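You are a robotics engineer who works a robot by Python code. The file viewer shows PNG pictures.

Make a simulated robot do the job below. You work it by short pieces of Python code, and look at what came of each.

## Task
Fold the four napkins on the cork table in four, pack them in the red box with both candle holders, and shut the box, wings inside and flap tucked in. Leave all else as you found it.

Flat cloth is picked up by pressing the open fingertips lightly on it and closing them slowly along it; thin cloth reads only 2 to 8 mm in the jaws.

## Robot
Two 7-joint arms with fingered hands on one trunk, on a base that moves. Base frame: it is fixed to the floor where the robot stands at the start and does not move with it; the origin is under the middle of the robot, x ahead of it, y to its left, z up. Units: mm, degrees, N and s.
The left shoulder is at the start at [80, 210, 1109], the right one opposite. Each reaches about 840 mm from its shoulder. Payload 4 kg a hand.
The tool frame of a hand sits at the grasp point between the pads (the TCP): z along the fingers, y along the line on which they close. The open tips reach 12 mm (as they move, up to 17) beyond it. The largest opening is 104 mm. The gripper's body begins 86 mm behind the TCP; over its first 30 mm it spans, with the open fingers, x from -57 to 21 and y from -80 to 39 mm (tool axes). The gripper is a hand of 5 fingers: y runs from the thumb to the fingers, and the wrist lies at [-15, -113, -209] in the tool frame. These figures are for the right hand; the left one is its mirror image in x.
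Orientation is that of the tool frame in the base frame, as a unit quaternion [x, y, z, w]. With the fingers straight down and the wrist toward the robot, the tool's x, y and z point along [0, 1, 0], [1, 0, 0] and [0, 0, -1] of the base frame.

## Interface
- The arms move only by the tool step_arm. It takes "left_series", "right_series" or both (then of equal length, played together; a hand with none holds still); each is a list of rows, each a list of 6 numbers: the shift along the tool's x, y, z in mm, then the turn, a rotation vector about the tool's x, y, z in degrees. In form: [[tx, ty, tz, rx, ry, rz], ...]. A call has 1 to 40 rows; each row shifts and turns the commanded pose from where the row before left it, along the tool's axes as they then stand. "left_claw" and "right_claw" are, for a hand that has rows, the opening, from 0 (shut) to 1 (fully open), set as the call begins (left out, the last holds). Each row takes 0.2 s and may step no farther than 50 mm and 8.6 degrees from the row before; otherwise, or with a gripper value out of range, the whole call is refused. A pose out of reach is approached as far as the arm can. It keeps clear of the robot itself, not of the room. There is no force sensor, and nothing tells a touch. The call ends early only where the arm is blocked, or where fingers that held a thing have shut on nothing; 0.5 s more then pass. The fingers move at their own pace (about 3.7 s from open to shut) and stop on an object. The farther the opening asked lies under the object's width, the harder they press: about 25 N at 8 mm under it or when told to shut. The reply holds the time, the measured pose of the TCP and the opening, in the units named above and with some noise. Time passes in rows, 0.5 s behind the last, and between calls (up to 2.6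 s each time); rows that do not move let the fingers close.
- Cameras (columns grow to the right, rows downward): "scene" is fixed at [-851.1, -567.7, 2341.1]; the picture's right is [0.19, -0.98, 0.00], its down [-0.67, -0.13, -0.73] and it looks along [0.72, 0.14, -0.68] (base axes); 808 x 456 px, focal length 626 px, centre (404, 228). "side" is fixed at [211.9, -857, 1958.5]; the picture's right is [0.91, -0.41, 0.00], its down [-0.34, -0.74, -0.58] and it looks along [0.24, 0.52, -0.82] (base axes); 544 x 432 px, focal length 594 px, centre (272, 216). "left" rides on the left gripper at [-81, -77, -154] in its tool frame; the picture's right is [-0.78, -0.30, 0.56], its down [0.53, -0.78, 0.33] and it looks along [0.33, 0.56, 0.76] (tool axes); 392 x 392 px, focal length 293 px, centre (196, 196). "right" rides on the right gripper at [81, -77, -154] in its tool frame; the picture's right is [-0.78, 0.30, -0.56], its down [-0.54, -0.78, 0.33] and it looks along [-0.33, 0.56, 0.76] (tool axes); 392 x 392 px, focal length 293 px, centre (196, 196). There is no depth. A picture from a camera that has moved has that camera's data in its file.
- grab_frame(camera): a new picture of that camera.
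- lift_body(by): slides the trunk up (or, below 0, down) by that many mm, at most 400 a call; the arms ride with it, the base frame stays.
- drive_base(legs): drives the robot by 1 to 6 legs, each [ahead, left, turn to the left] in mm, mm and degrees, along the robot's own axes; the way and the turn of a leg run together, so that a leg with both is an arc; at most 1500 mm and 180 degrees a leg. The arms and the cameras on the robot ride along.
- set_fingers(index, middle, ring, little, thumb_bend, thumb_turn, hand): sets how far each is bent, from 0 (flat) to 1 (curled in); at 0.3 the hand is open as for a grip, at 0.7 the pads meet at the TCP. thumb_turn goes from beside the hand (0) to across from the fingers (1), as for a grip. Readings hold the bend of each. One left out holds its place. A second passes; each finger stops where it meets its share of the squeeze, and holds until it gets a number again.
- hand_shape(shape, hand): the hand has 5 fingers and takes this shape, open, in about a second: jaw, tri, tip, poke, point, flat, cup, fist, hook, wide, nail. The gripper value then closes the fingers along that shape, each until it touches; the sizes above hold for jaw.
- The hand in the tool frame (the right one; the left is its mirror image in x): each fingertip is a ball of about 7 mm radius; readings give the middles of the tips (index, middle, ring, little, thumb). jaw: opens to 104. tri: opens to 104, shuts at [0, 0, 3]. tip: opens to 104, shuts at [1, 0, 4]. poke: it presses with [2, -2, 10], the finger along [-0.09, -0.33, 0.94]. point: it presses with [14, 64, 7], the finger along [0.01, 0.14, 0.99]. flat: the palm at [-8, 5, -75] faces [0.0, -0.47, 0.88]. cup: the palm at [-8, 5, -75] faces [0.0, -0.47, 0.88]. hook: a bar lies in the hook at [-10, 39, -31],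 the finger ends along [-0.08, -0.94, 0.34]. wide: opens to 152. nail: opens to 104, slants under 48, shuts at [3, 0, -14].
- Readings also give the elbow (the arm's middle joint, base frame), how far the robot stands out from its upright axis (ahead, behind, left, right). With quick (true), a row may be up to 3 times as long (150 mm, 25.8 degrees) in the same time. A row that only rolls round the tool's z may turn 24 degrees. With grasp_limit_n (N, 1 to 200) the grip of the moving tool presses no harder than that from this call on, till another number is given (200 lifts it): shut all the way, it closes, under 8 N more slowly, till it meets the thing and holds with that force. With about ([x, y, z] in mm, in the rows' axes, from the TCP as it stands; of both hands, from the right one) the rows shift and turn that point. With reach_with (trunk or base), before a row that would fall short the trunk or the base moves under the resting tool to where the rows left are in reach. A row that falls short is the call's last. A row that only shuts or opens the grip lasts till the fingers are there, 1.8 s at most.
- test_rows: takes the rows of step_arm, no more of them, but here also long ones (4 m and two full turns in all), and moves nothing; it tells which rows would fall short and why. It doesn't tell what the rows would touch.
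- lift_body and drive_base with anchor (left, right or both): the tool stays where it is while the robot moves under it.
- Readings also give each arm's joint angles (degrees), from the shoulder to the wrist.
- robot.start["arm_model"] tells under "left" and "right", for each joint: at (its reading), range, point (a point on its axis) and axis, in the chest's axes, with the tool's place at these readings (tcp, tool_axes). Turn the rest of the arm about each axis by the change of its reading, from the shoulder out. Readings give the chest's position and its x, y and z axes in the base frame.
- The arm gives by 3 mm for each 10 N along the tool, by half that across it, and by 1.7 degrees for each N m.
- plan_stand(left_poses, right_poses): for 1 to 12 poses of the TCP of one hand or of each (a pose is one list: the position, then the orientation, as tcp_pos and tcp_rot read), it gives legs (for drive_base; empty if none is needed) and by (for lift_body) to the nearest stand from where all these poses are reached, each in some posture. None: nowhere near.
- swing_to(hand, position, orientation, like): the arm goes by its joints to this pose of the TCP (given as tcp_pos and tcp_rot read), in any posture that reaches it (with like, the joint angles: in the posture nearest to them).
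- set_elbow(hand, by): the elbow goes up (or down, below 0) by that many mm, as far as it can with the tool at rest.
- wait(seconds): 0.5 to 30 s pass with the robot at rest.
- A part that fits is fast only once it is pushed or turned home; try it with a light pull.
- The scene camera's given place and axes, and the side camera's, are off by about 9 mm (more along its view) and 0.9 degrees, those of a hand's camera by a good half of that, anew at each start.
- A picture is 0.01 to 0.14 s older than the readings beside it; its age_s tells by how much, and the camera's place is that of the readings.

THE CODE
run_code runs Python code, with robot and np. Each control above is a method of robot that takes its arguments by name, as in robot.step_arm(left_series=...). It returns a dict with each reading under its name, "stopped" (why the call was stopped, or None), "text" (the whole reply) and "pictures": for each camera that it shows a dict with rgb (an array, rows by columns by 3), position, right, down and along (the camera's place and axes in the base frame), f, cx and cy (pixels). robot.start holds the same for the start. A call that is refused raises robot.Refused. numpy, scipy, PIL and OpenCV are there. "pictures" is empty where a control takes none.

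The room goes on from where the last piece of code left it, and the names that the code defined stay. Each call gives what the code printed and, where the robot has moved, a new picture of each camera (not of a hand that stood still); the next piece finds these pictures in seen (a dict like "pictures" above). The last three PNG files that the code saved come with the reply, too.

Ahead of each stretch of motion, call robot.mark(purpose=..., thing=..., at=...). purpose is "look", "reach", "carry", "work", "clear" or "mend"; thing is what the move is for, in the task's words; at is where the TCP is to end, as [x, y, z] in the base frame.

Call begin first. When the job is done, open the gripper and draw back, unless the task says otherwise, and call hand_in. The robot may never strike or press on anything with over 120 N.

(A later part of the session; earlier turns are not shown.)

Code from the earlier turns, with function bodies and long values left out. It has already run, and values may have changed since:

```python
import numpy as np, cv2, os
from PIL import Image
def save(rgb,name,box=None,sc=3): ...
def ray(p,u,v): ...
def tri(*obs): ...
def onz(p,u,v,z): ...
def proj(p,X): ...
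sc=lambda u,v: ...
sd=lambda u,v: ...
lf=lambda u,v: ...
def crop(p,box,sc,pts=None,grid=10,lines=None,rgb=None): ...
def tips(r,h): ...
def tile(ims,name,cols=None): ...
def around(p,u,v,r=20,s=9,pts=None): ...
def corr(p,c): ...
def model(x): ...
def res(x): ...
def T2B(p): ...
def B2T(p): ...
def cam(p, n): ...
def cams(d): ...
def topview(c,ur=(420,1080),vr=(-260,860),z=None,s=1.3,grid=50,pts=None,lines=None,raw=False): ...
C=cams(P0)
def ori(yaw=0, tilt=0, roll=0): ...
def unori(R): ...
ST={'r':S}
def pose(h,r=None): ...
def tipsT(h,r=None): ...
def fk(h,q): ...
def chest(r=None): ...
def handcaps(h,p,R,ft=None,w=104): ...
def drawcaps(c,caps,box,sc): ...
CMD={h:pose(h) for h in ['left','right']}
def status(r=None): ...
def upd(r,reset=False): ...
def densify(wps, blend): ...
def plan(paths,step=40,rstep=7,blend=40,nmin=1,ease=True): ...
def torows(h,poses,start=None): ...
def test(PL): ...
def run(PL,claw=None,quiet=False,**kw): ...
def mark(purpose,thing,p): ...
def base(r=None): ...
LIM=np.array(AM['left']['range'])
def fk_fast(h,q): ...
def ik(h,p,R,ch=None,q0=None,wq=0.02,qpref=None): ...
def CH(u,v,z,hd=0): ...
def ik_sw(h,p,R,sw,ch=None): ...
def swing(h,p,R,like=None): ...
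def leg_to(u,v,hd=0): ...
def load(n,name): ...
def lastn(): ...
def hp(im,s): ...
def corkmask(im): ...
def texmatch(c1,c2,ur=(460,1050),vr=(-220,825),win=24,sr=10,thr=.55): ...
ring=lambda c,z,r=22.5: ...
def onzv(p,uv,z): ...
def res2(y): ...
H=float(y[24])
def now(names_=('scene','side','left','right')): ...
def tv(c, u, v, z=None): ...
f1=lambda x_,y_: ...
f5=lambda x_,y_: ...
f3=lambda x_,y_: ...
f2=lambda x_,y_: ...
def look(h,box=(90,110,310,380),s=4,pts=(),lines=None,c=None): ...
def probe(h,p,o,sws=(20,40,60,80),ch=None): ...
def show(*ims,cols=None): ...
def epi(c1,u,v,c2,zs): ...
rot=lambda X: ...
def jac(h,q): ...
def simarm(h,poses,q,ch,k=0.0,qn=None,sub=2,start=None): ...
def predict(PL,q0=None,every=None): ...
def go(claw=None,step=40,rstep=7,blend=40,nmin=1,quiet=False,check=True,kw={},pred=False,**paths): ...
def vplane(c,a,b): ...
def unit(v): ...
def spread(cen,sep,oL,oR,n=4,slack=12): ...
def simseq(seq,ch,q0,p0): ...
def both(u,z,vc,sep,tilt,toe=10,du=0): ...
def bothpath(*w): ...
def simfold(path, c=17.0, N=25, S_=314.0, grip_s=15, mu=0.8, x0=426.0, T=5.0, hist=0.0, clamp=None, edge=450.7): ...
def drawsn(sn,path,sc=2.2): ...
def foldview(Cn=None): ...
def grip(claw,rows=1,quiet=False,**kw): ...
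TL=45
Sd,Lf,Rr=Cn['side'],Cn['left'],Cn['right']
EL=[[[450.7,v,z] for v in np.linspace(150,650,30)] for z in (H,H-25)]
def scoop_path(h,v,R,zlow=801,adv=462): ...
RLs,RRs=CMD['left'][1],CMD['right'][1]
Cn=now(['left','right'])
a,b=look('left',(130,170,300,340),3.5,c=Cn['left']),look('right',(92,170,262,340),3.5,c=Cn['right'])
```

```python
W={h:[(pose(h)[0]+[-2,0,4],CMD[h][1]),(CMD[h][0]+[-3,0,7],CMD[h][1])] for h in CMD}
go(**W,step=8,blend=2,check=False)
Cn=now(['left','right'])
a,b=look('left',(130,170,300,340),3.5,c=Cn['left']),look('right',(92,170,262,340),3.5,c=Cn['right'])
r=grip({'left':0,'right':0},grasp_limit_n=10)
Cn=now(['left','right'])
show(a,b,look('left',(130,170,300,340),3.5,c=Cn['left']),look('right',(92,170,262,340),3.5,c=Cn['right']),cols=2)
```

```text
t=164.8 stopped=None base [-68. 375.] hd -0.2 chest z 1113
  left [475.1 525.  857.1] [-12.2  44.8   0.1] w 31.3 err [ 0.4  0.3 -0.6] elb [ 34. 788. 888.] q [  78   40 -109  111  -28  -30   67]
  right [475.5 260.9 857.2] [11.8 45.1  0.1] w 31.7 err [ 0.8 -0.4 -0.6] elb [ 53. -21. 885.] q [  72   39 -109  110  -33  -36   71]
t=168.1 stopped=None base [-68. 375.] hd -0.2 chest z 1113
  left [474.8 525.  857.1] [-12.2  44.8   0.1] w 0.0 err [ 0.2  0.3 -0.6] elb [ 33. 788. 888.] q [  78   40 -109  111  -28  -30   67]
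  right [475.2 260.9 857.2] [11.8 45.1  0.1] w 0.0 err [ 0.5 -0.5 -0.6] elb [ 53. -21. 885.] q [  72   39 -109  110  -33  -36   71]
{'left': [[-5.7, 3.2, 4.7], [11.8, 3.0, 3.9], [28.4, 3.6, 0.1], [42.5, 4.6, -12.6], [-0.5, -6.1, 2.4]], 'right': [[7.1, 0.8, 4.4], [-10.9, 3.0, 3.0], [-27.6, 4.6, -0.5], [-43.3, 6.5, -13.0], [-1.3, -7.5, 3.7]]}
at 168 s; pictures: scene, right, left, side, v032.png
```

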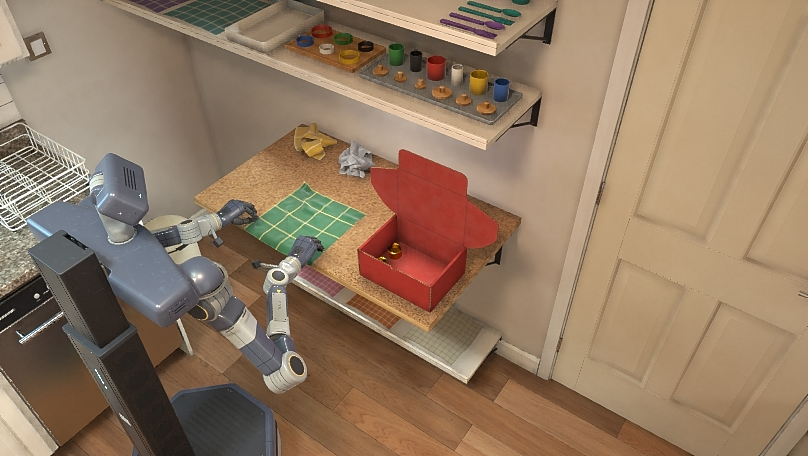

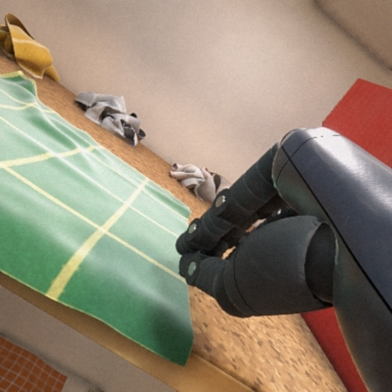

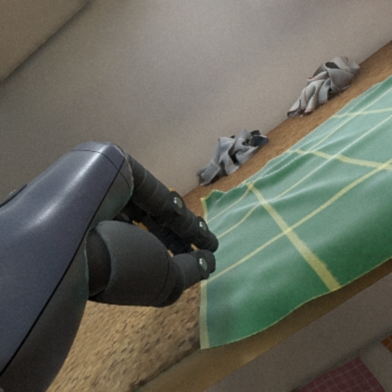

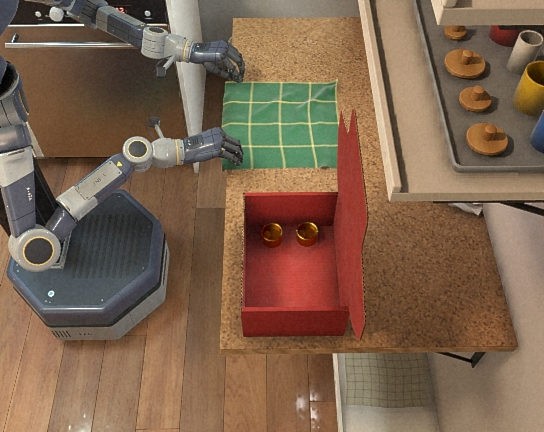

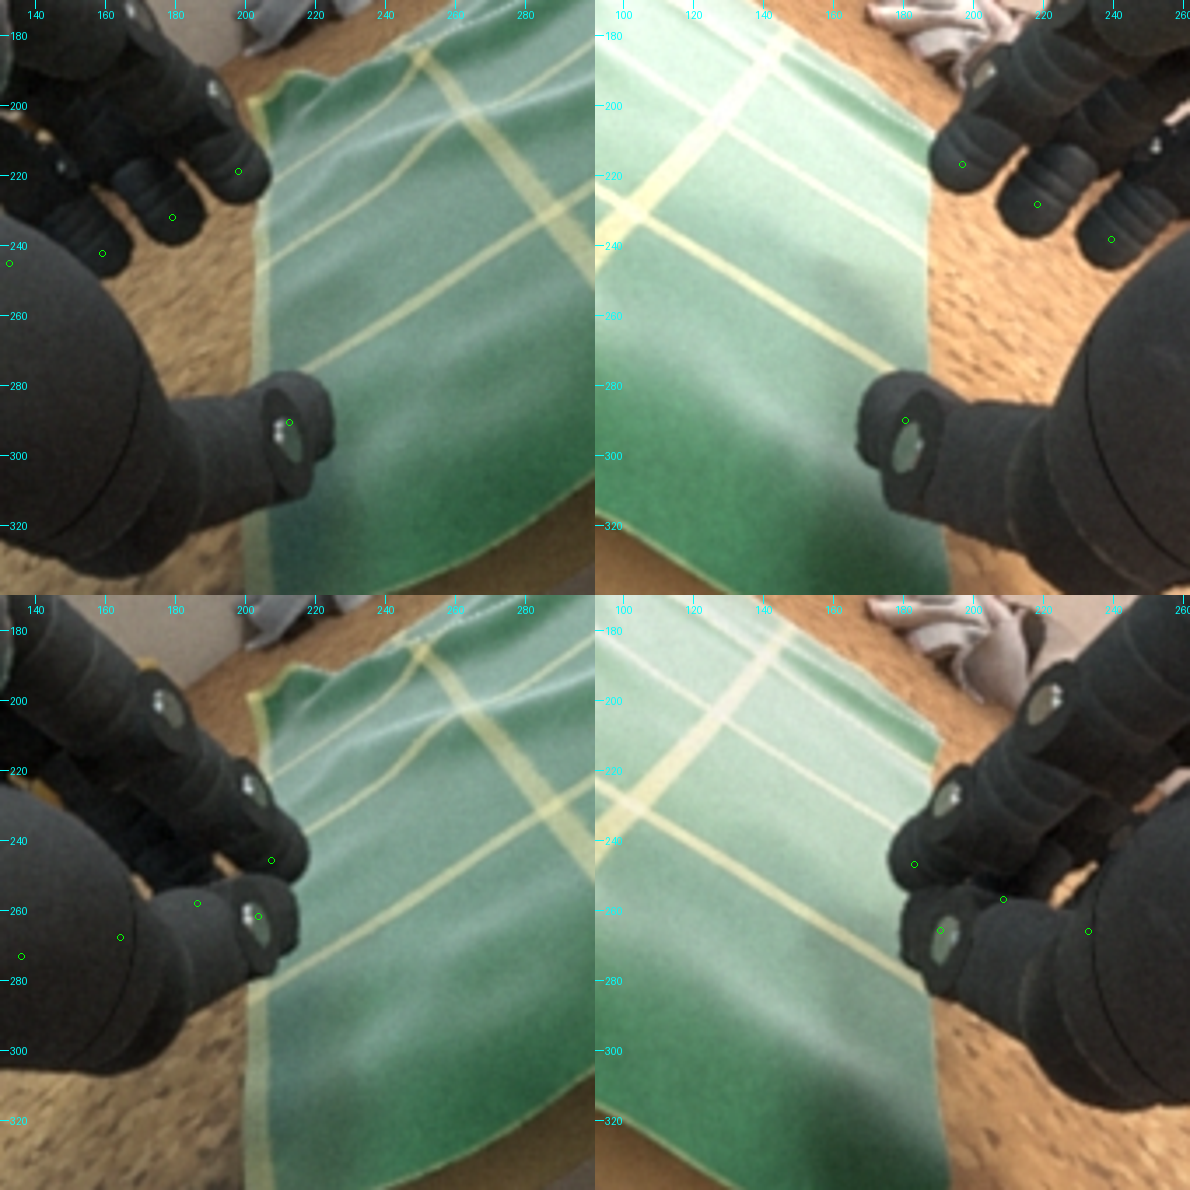

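```python
mark('mend','green napkin',(444,526,829))
VL,VRr=527,260
go(left=[((425,VL+3,850),RLs),((420,VL+3,821),RLs),((453.5,VL,821),RLs)],right=[((425,VRr-3,850),RRs),((420,VRr-3,821),RRs),((453.5,VRr,821),RRs)],claw={'left':34/104,'right':34/104},step=[16,12,11],blend=8)
Cn=now(['left','right'])
a,b=look('left',(130,170,300,340),3.5,c=Cn['left']),look('right',(92,170,262,340),3.5,c=Cn['right'])
PL={h:[(CMD[h][0]+np.array([-9.5,0,8])*t,CMD[h][1]) for t in (.3,.55,.8,1,1,1,1)] for h in CMD}
r=run(PL,claw={'left':0,'right':0},grasp_limit_n=10);print(r['left_fingertips'],r['right_fingertips'])
Cn=now(['left','right'])
show(a,b,look('left',(130,170,300,340),3.5,c=Cn['left']),look('right',(92,170,262,340),3.5,c=Cn['right']),cols=2)
```

```text
t=170.5 stopped=None base [-68. 375.] hd -0.2 chest z 1113
  left [453.7 527.5 820.9] [-12.2  44.8   0.1] w 32.5 err [ 0.2  0.5 -0.1] elb [  2. 783. 882.] q [  87   38 -120  109  -43  -26   77]
  right [454.2 259.2 820.1] [11.9 44.9  0.2] w 34.4 err [ 0.7 -0.8 -0.9] elb [ 18. -13. 874.] q [  82   36 -120  109  -45  -31   78]
t=172.4 stopped=None base [-68. 375.] hd -0.2 chest z 1113
  left [444.4 527.8 829.1] [-12.2  44.8   0.1] w 0.0 err [0.4 0.8 0.1] elb [ -3. 789. 887.] q [  89   39 -122  112  -42  -28   77]
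  right [444.5 259.5 829.7] [11.9 45.1  0.2] w 0.0 err [ 0.5 -0.5  0.7] elb [ 14. -18. 879.] q [  83   37 -121  112  -44  -33   77]
[[-6.3, 3.3, 3.7], [10.4, 2.4, 4.1], [27.2, 0.3, -0.2], [41.6, 1.5, -13.5], [0.7, -9.0, 3.5]] [[7.1, 4.7, 4.1], [-10.5, 2.0, 5.1], [-27.3, 0.0, -0.1], [-43.5, 3.4, -11.7], [-0.2, -9.3, 3.0]]
at 172 s; pictures: scene, right, left, side, v033.png
```

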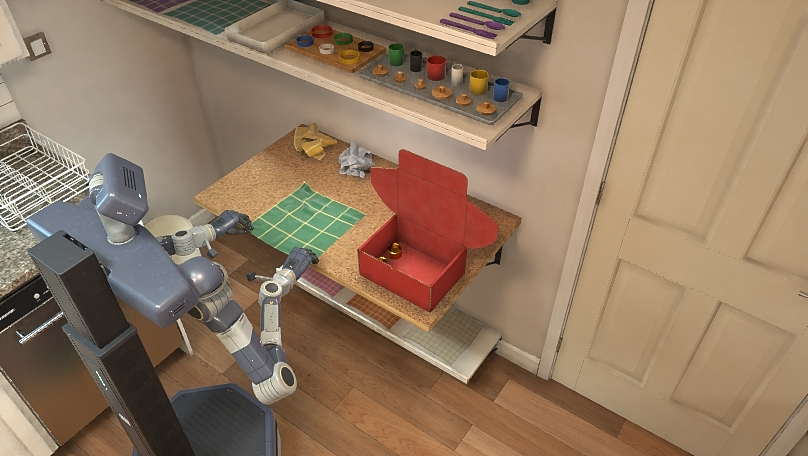

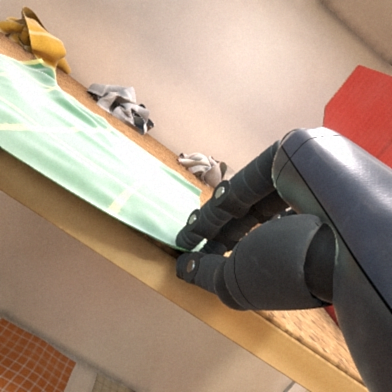

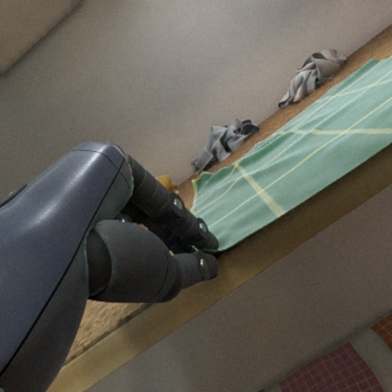

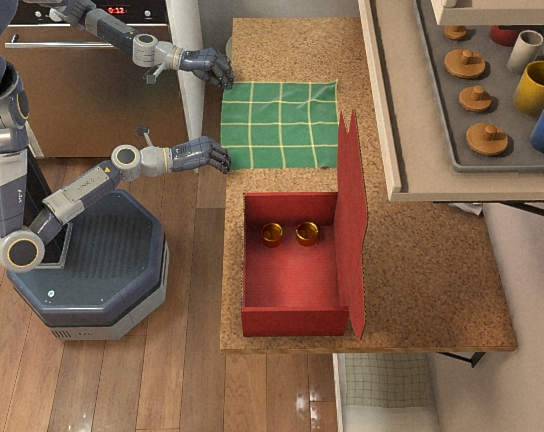

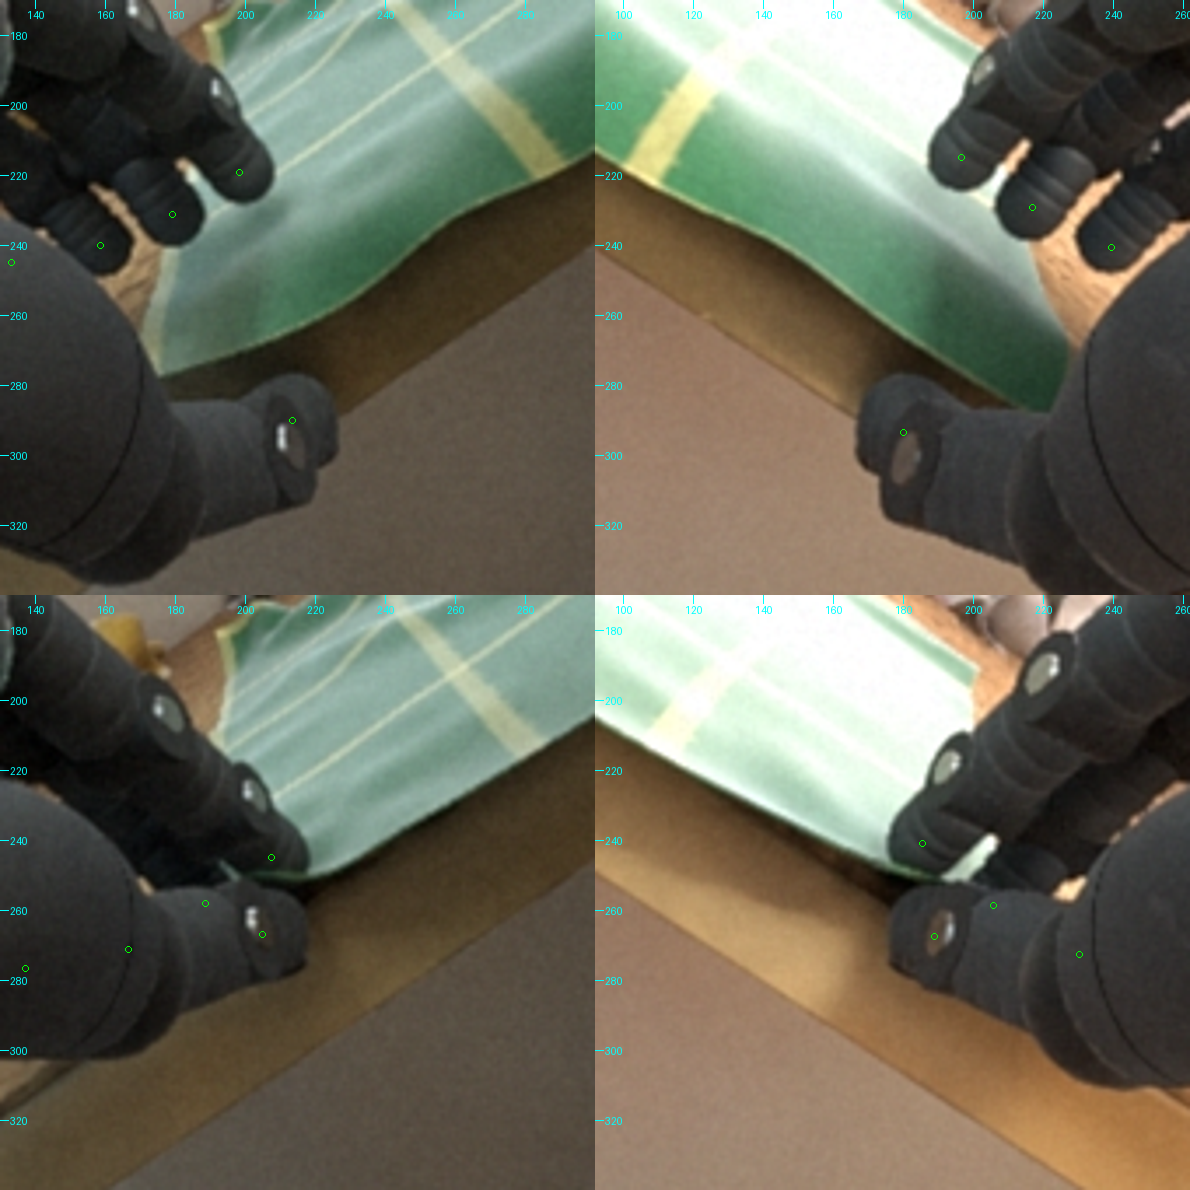

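```python
vc=393.5
mark('work','green napkin',(405,526,1090))
go(**bothpath(both(438,860,vc,266,45,12),both(435,970,vc,266,38,12)),step=[12,25],pred=True)
Cn=now(['left','right'])
show(look('left',(130,170,300,340),3.5,c=Cn['left']),look('right',(92,170,262,340),3.5,c=Cn['right']))
q0={h:ST['r'][h+'_joint angles'] for h in CMD}
simseq([('up',bothpath(both(410,1090,vc,266,35,12),both(425,1010,vc,266,30,13))),('drag',bothpath(both(540,925,vc,266,25,14),both(690,868,vc,268,25,14)))],chest(),q0,dict(CMD));
```

```text
pred left q [ 66.  67. -93. 129.   7. -56.  64.] elb [104. 853. 997.] min elb z 887 v range 791.0 853.0 margins [ 19.  57.  26.  18. 123.  59.  96.] max j6 -29
 pred right q [ 60.  61. -91. 129.   5. -62.  60.] elb [122. -65. 969.] min elb z 882 v range -65.0 -19.0 margins [ 24.  63.  26.  18. 121.  53.  95.] max j6 -33
STOPPED stopped in row 6 (left hand): the arm was blocked; the commanded pose is now the measured one
t=174.1 stopped=stopped in row 6 (left hand): the arm was blocked; the commanded pose is now the measured one base [-69. 375.] hd -0.2 chest z 1113
  left [439.  526.6 873.1] [-12.2  44.5   0.1] w 0.0 err [  4.    0.1 -96.9] elb [ 18. 812. 910.] q [  83   46 -117  119  -31  -35   72]
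  right [438.6 259.  872.5] [11.8 44.6  0.2] w 0.0 err [  3.6  -1.5 -97.5] elb [ 33. -35. 894.] q [  78   41 -116  119  -32  -40   70]
up       left  q [ 62  81 -79 129  34 -64  60] elb [ 132  861 1063] minz 920 maxv 864 marg [ 27  38  33  13 124  48 102] j6max -39 j2min 49
up       right q [ 53  71 -74 129  29 -74  54] elb [ 163  -65 1010] minz 902 maxv -40 marg [ 31  48  34  14 130  37 104] j6max -43 j2min 44
drag     left  q [ 29  77 -91  57  47 -24  38] elb [ 257  749 1048] minz 1039 maxv 859 marg [ 46  44  56  21 117  53 113] j6max -24 j2min 76
drag     right q [ 25  71 -80  56  40 -30  33] elb [ 257   33 1015] minz 994 maxv 33 marg [ 54  53  67  21 124  44 119] j6max -30 j2min 67
at 174 s; pictures: scene, right, left, side, v034.png
```

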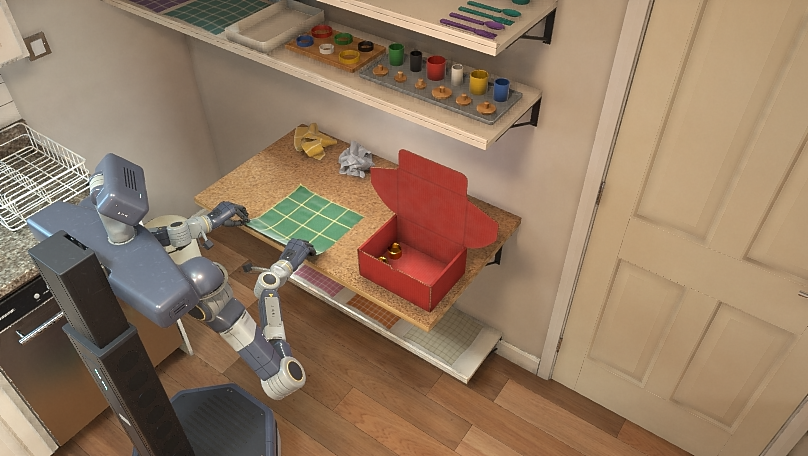

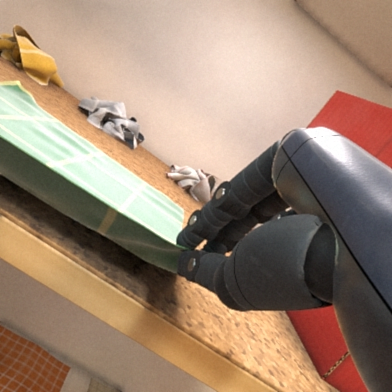

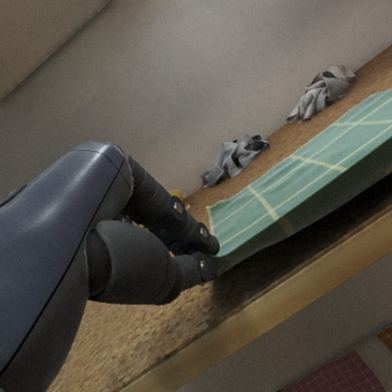

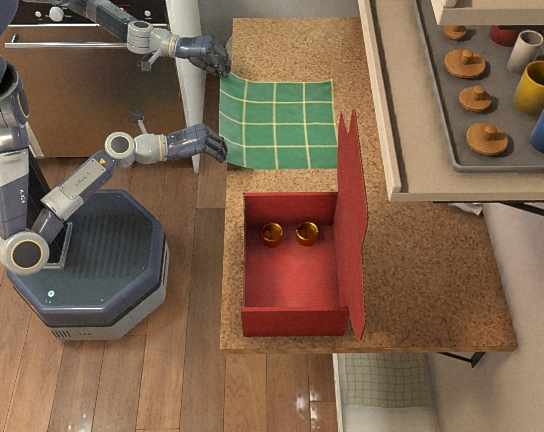

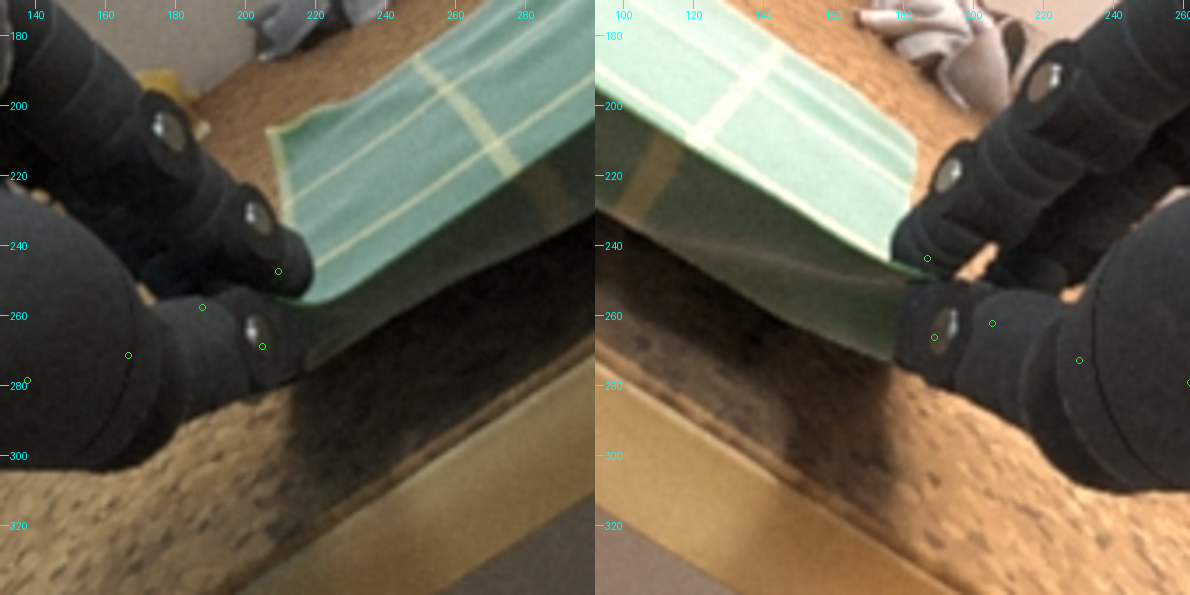

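```python
Cn=now(['side','scene'])
show(crop(C['side'],(0,0,210,70),4.5),crop(Cn['side'],(0,0,210,70),4.5),crop(C['scene'],(0,170,190,330),4.5),crop(Cn['scene'],(0,170,190,330),4.5),cols=2)
L7=cam(load(7,'left'),'left')
show(crop(L7,(60,270,270,392),6))
print('knob',tri((C['side'],56.5,13.5),(C['scene'],54.5,284.5)))
print('knob2',tri((C['side'],147.5,13.5),(C['scene'],125.3,236.8)))
print('display',tri((C['side'],116,10.5),(C['scene'],100.5,249.5)))
print(ST['r']['stands out'])
```

```text
knob (array([-98.7, 885.6, 799. ]), [1.1, 1.1])
knob2 (array([181.4, 893.8, 791.9]), [0.4, 0.4])
display (array([ 85.5, 895.2, 803.8]), [0.7, 0.7])
[530.0, 270.0, 510.0, 490.0]
at 174 s; pictures: v035.png, v036.png
```

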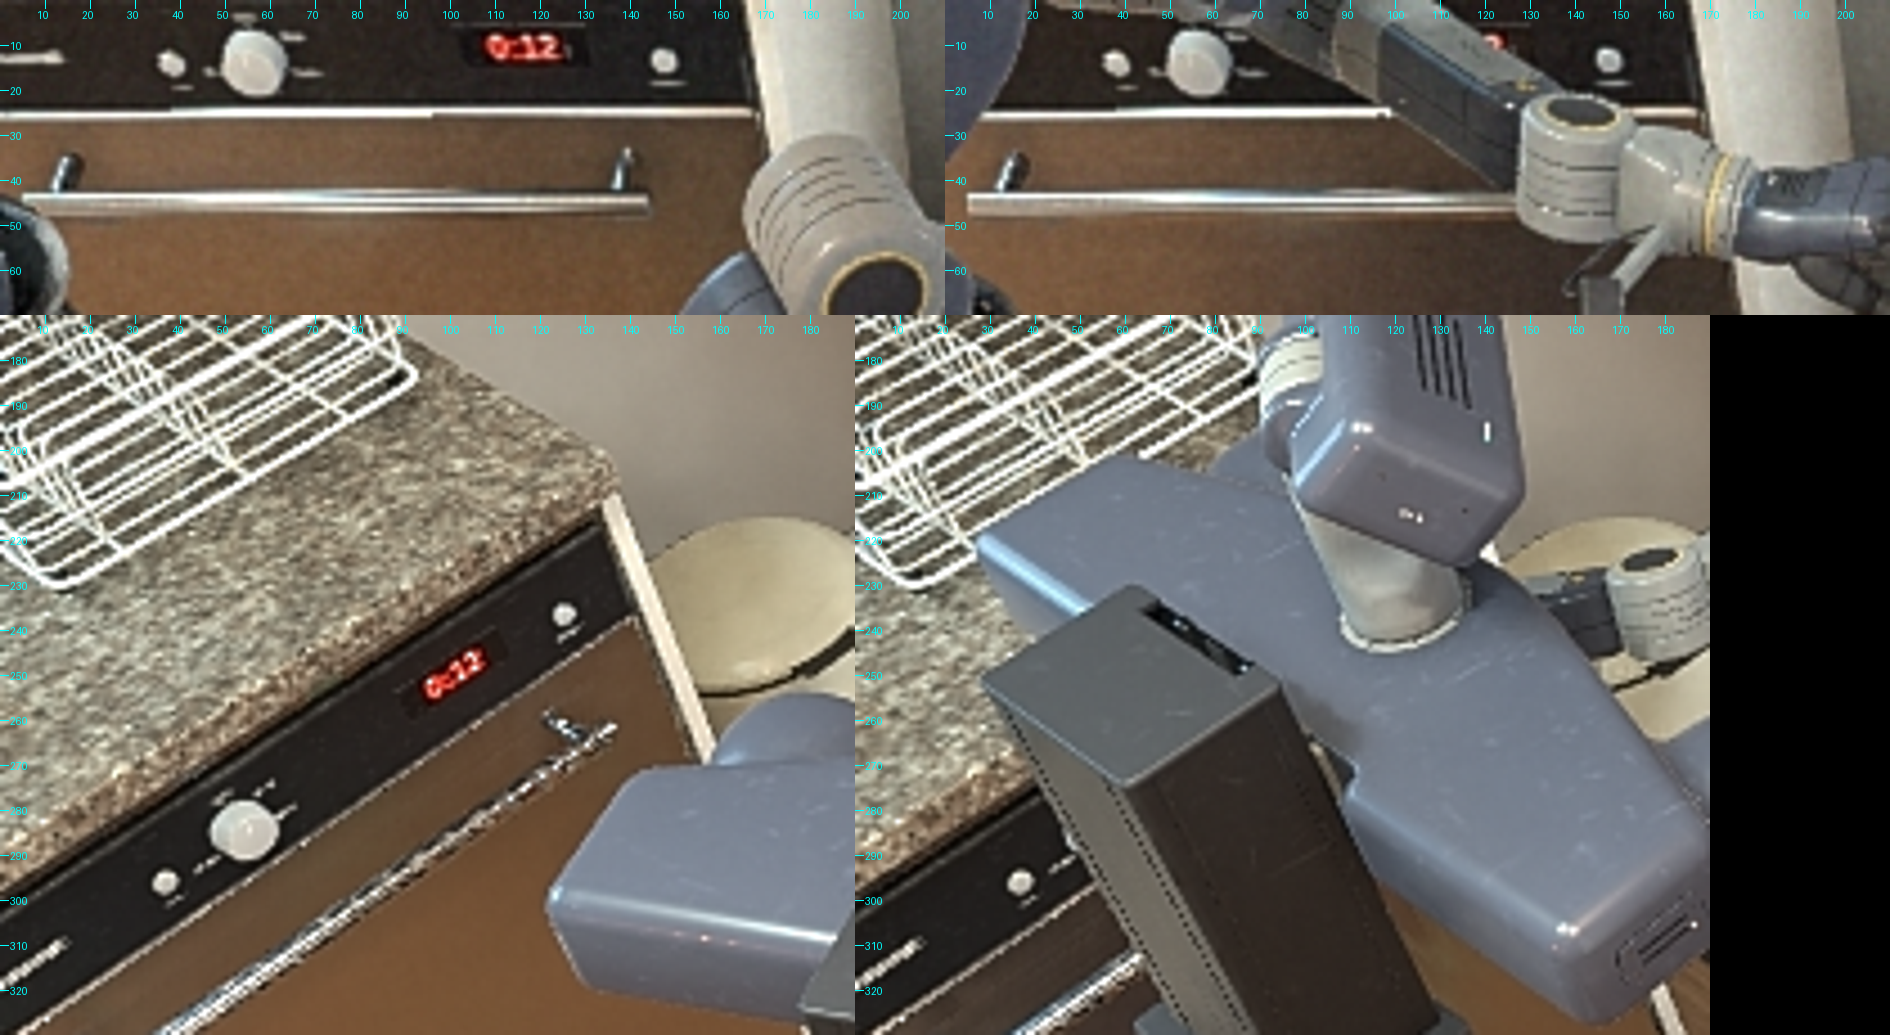

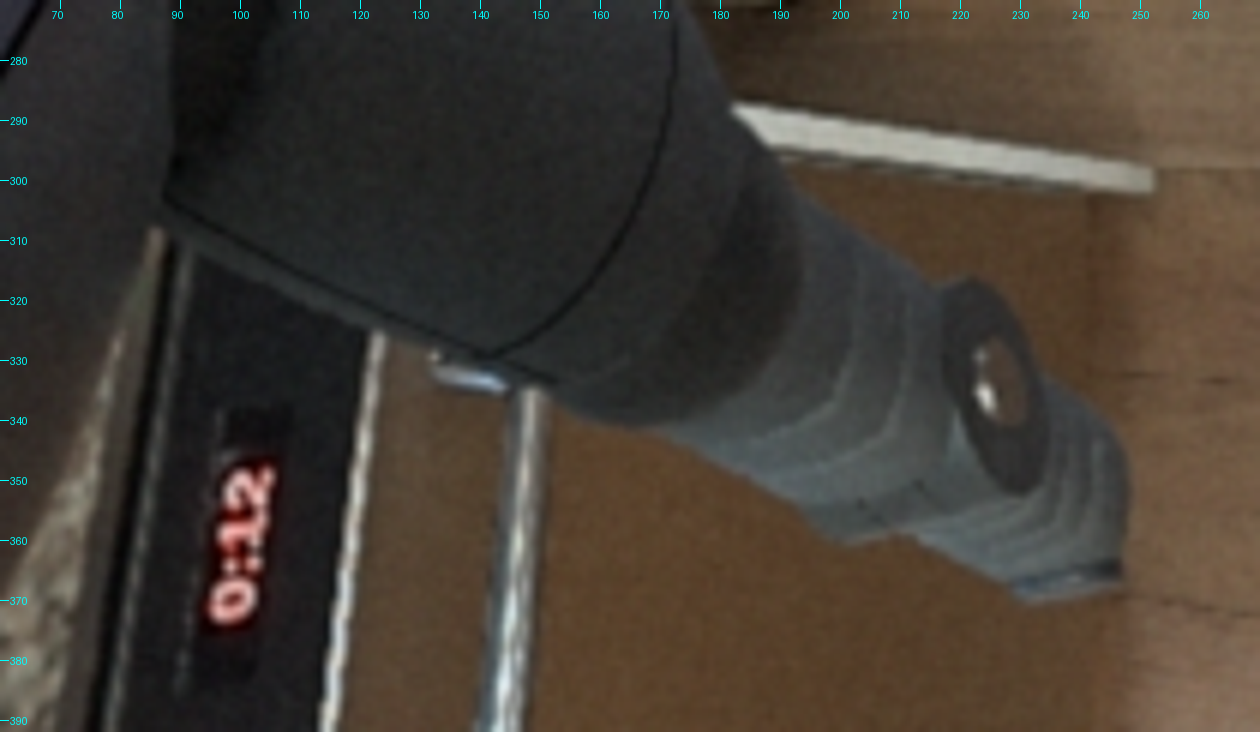

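```python
def predict(PL,q0=None,quiet=False):
    res_={};bad=False
    for h,ps in PL.items():
        o=simarm(h,ps,(q0 or {}).get(h,ST['r'][h+'_joint angles']),chest())
        Qs=np.array([a for a,_ in o]);E=np.array([b for _,b in o])
        mg=np.minimum(Qs-LIM[:,0],LIM[:,1]-Qs).min(0)
        dc=np.sqrt(np.maximum(0,E[:,0]-262)**2+np.maximum(0,880-E[:,1])**2+np.maximum(0,E[:,2]-902)**2).min()-72
        dt_=np.sqrt(np.maximum(0,450-E[:,0])**2+np.maximum(0,E[:,2]-np.where(E[:,1]<150,940,820))**2).min()-72
        if not quiet or dc<15 or dt_<15: print(' pred',h,'q',Qs[-1].round(0).astype(int),'elb',E[-1].round(0),'counter gap %.0f table/box gap %.0f'%(dc,dt_),'margins',mg.round(0).astype(int),'max j6 %.0f min j2 %.0f'%(Qs[:,5].max(),Qs[:,1].min()))
        res_[h]=Qs[-1];bad|=(dc<10 or dt_<10)
    res_['bad']=bad
    return res_
def go(claw=None,step=40,rstep=7,blend=40,nmin=1,quiet=False,check=True,kw={},pred=False,**paths):
    PL=plan(paths,step,rstep,blend,nmin)
    if predict(PL,quiet=not pred)['bad']: raise RuntimeError('elbow too near')
    if check:
        r=robot.test_rows(**{h+'_series':torows(h,ps)[:40] for h,ps in PL.items()})
        if not r['text'].startswith('every'): print(r['text']);predict(PL);raise RuntimeError('not in reach')
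    r=run(PL,claw,quiet,**kw)
    if r['stopped'] and 'blocked' in r['stopped']: raise RuntimeError('blocked')
    return r
mark('mend','green napkin',(439,472,873))
r=upd(robot.drive_base(legs=[leg_to(-69,320)]),True);status()
vc=352
mark('work','green napkin',(690,485,868))
go(**bothpath(both(432,980,342,266,40,12),both(408,1090,vc,266,35,12)),step=25,pred=True)
Cn=now()
show(crop(Cn['side'],(170,0,300,190),5),crop(Cn['scene'],(215,150,365,300),6.3))
```

```text
t=175.8 stopped=None base [-72. 319.] hd 0.3 chest z 1113
  left [438.4 472.5 872.7] [-11.9  44.6  -0.1] w 0.0 err [0. 0. 0.] elb [ 16. 755. 909.] q [  84   46 -117  119  -31  -35   72]
  right [439.1 205.  872.4] [12.  44.5  0.1] w 0.0 err [0. 0. 0.] elb [ 34. -90. 894.] q [  78   41 -116  119  -32  -40   70]
 pred left q [ 66  92 -65 131  48 -66  61] elb [ 114.  819. 1113.] counter gap 35 table/box gap 327 margins [ 26  32  32  14 116  49 101] max j6 -38 min j2 47
 pred right q [ 46  81 -60 131  37 -85  58] elb [ 204. -106. 1056.] counter gap 901 table/box gap 200 margins [ 30  43  33  14 127  30 104] max j6 -42 min j2 43
t=178.5 stopped=None base [-72. 319.] hd 0.3 chest z 1113
  left [ 408.4  484.8 1090.6] [-12.1  35.    0.1] w 0.0 err [ 0.4 -0.2  0.6] elb [ 106.  819. 1121.] q [ 68  93 -65 132  49 -64  61]
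  right [ 407.3  219.  1090.4] [12.1 35.2  0.1] w 0.0 err [-0.7  0.   0.4] elb [ 207. -105. 1053.] q [ 45  80 -59 131  36 -87  58]
at 179 s; pictures: scene, right, left, side, v037.png
```

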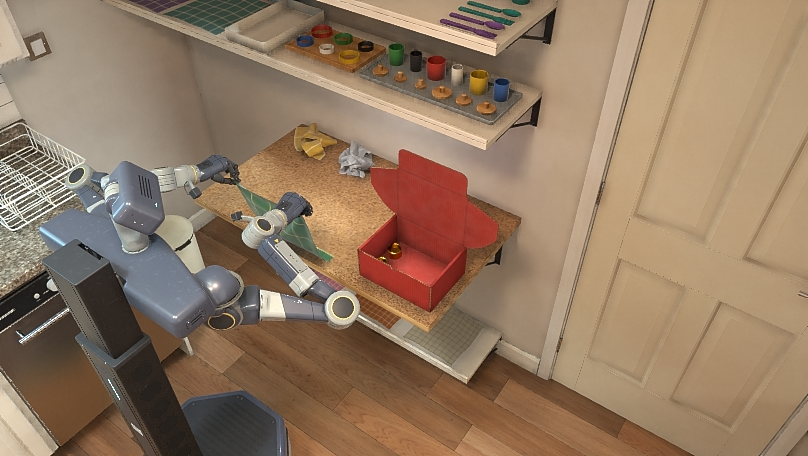

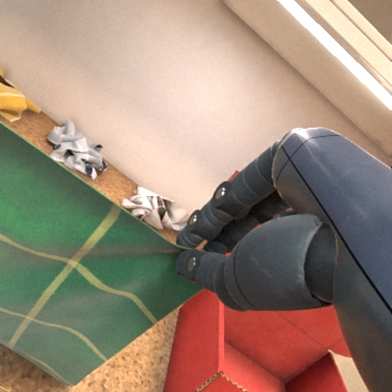

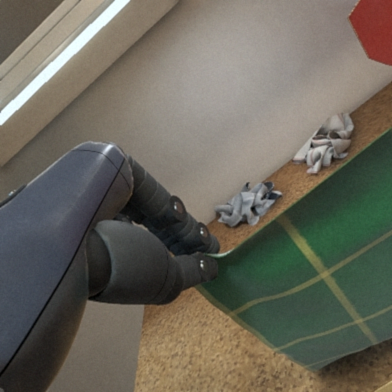

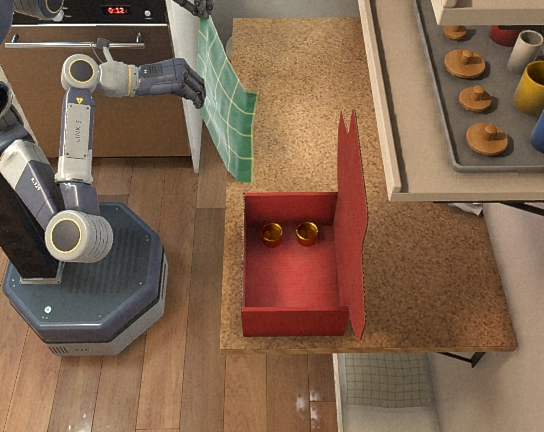

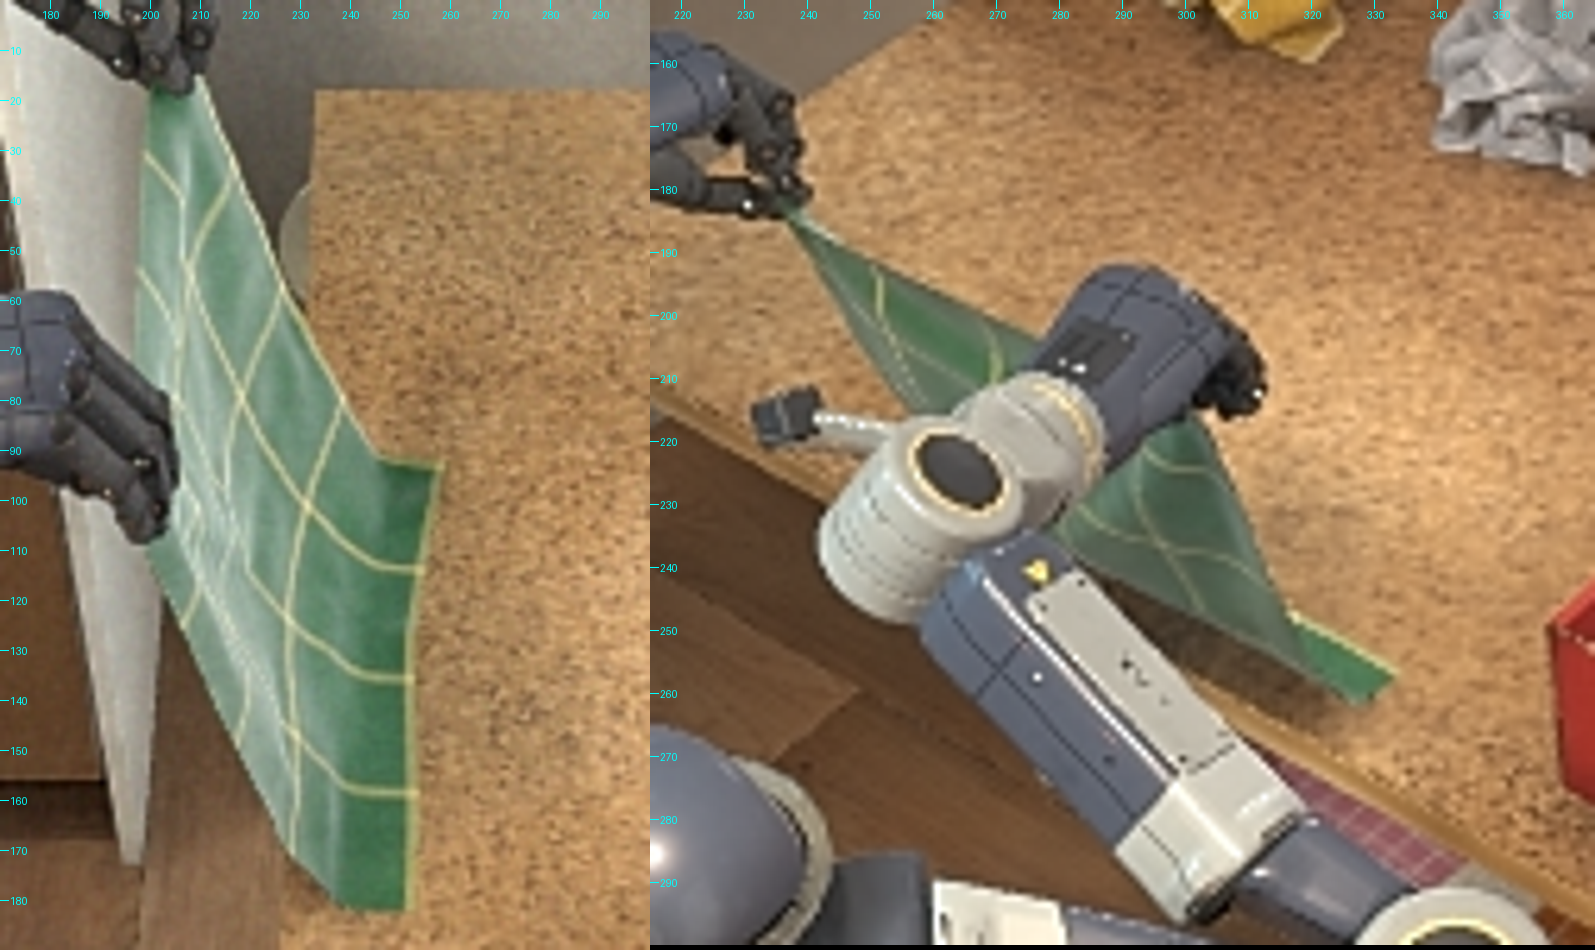

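```python
go(**bothpath(both(412,1138,vc,266,35,12)),step=20,quiet=True)
r=upd(robot.wait(seconds=0.8))
Cn=now(['side']);a=crop(Cn['side'],(150,0,280,190),4)
go(**bothpath(both(412,1040,vc,266,33,12)),step=25,quiet=True)
Cn=now(['side','scene']);show(a,crop(Cn['side'],(150,0,280,220),4),crop(Cn['scene'],(215,170,365,320),5.5))
```

```text
at 183 s; pictures: scene, right, left, side, v038.png
```

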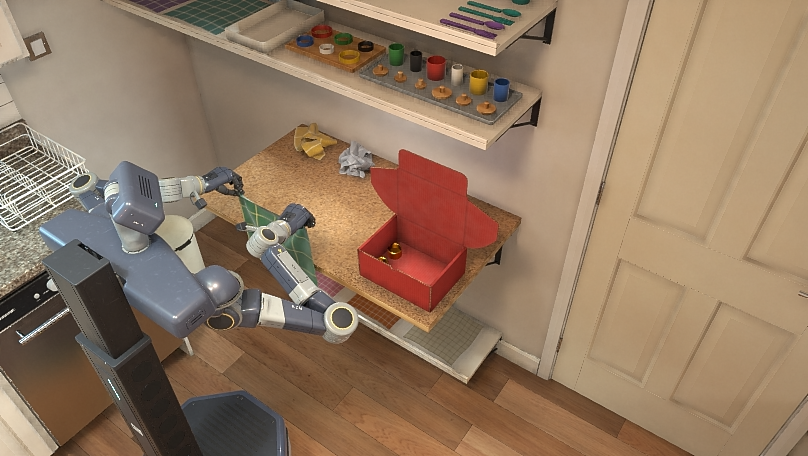

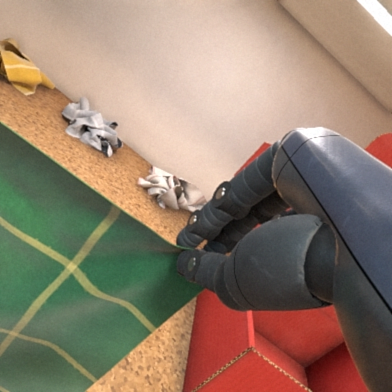

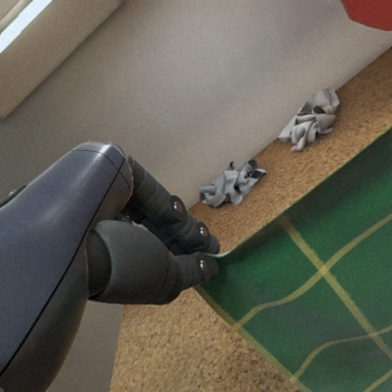

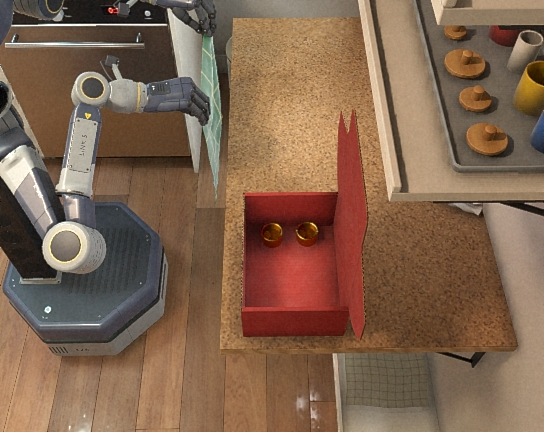

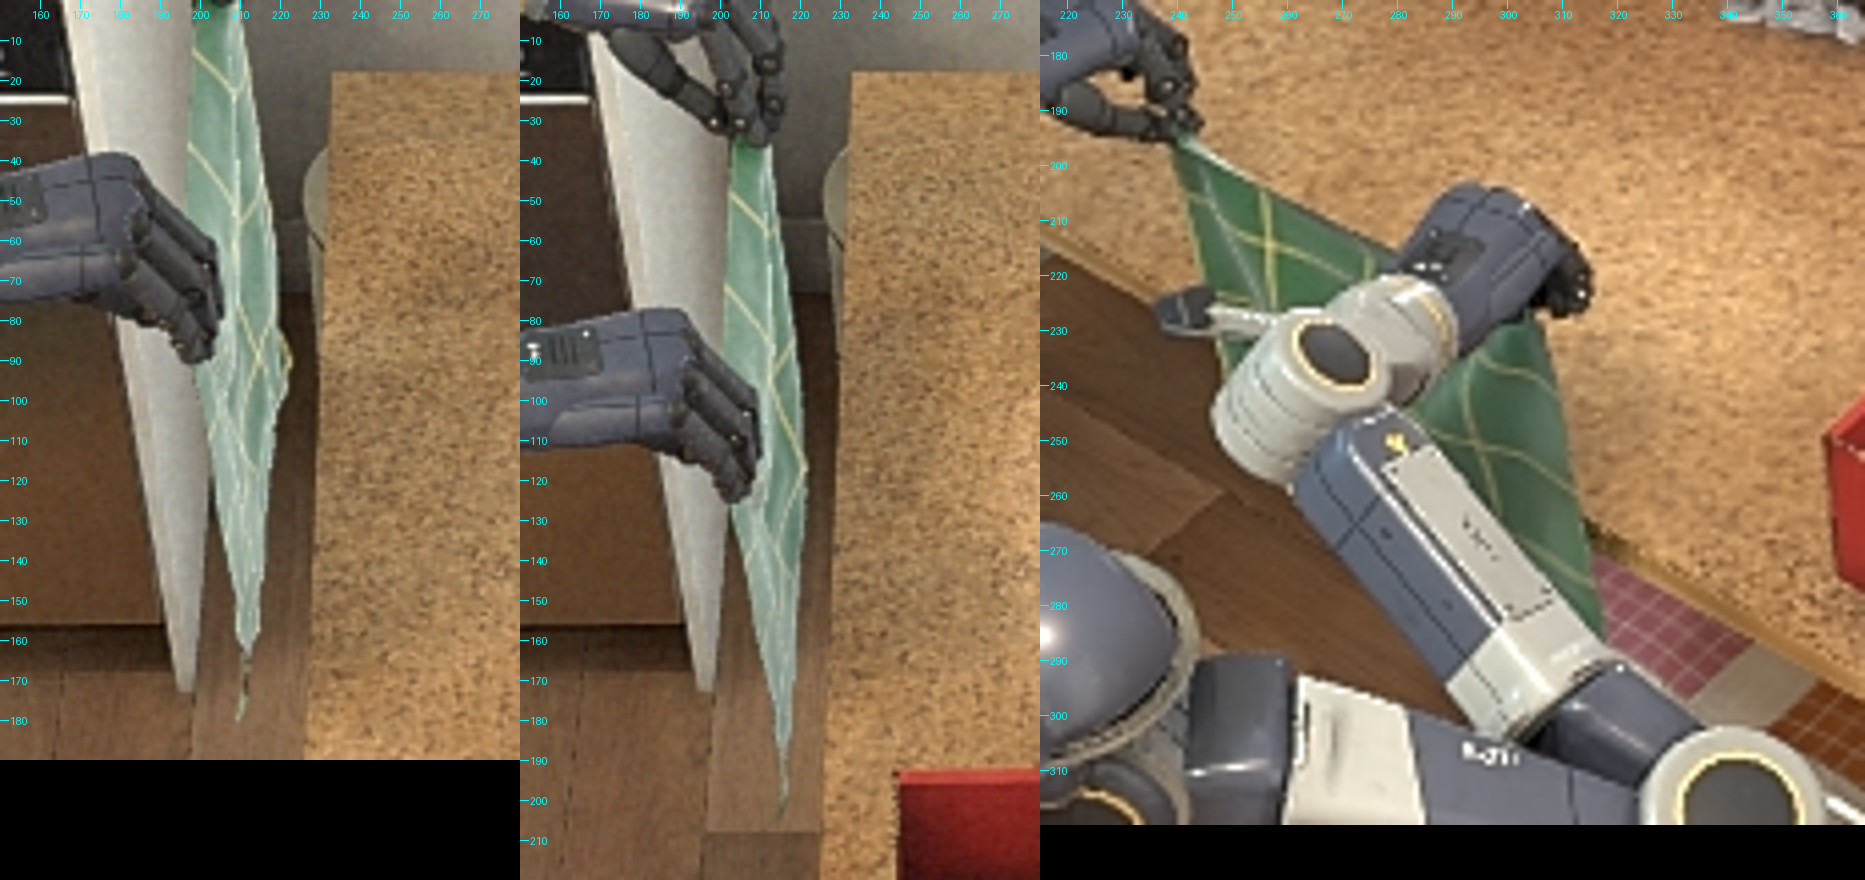

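```python
status()
c=now()
print(c.keys() if isinstance(c,dict) else type(c))
```

```text
t=183.0 stopped=None base [-72. 319.] hd 0.3 chest z 1113
  left [ 412.2  485.1 1039.4] [-12.1  32.8  -0.1] w 0.0 err [ 0.2  0.1 -0.6] elb [ 105.  819. 1090.] q [ 68  86 -76 133  39 -62  62]
  right [ 411.8  219.5 1039.9] [12.1 33.1 -0.2] w 0.0 err [-0.2  0.5 -0.1] elb [ 190. -107. 1019.] q [ 47  73 -69 132  28 -82  58]
dict_keys(['scene', 'side', 'left', 'right'])
at 183 s; pictures: none, as the robot has not moved
```

```python
c=now()
show(Image.fromarray(c['scene']['rgb']).resize((1616,912)),cols=1)
show(Image.fromarray(c['side']['rgb']).resize((1088,864)),cols=1)
show(look('left',(0,0,392,392),2.4,c=c['left']),look('right',(0,0,392,392),2.4,c=c['right']))
```

```text
at 183 s; pictures: v039.png, v040.png, v041.png
```

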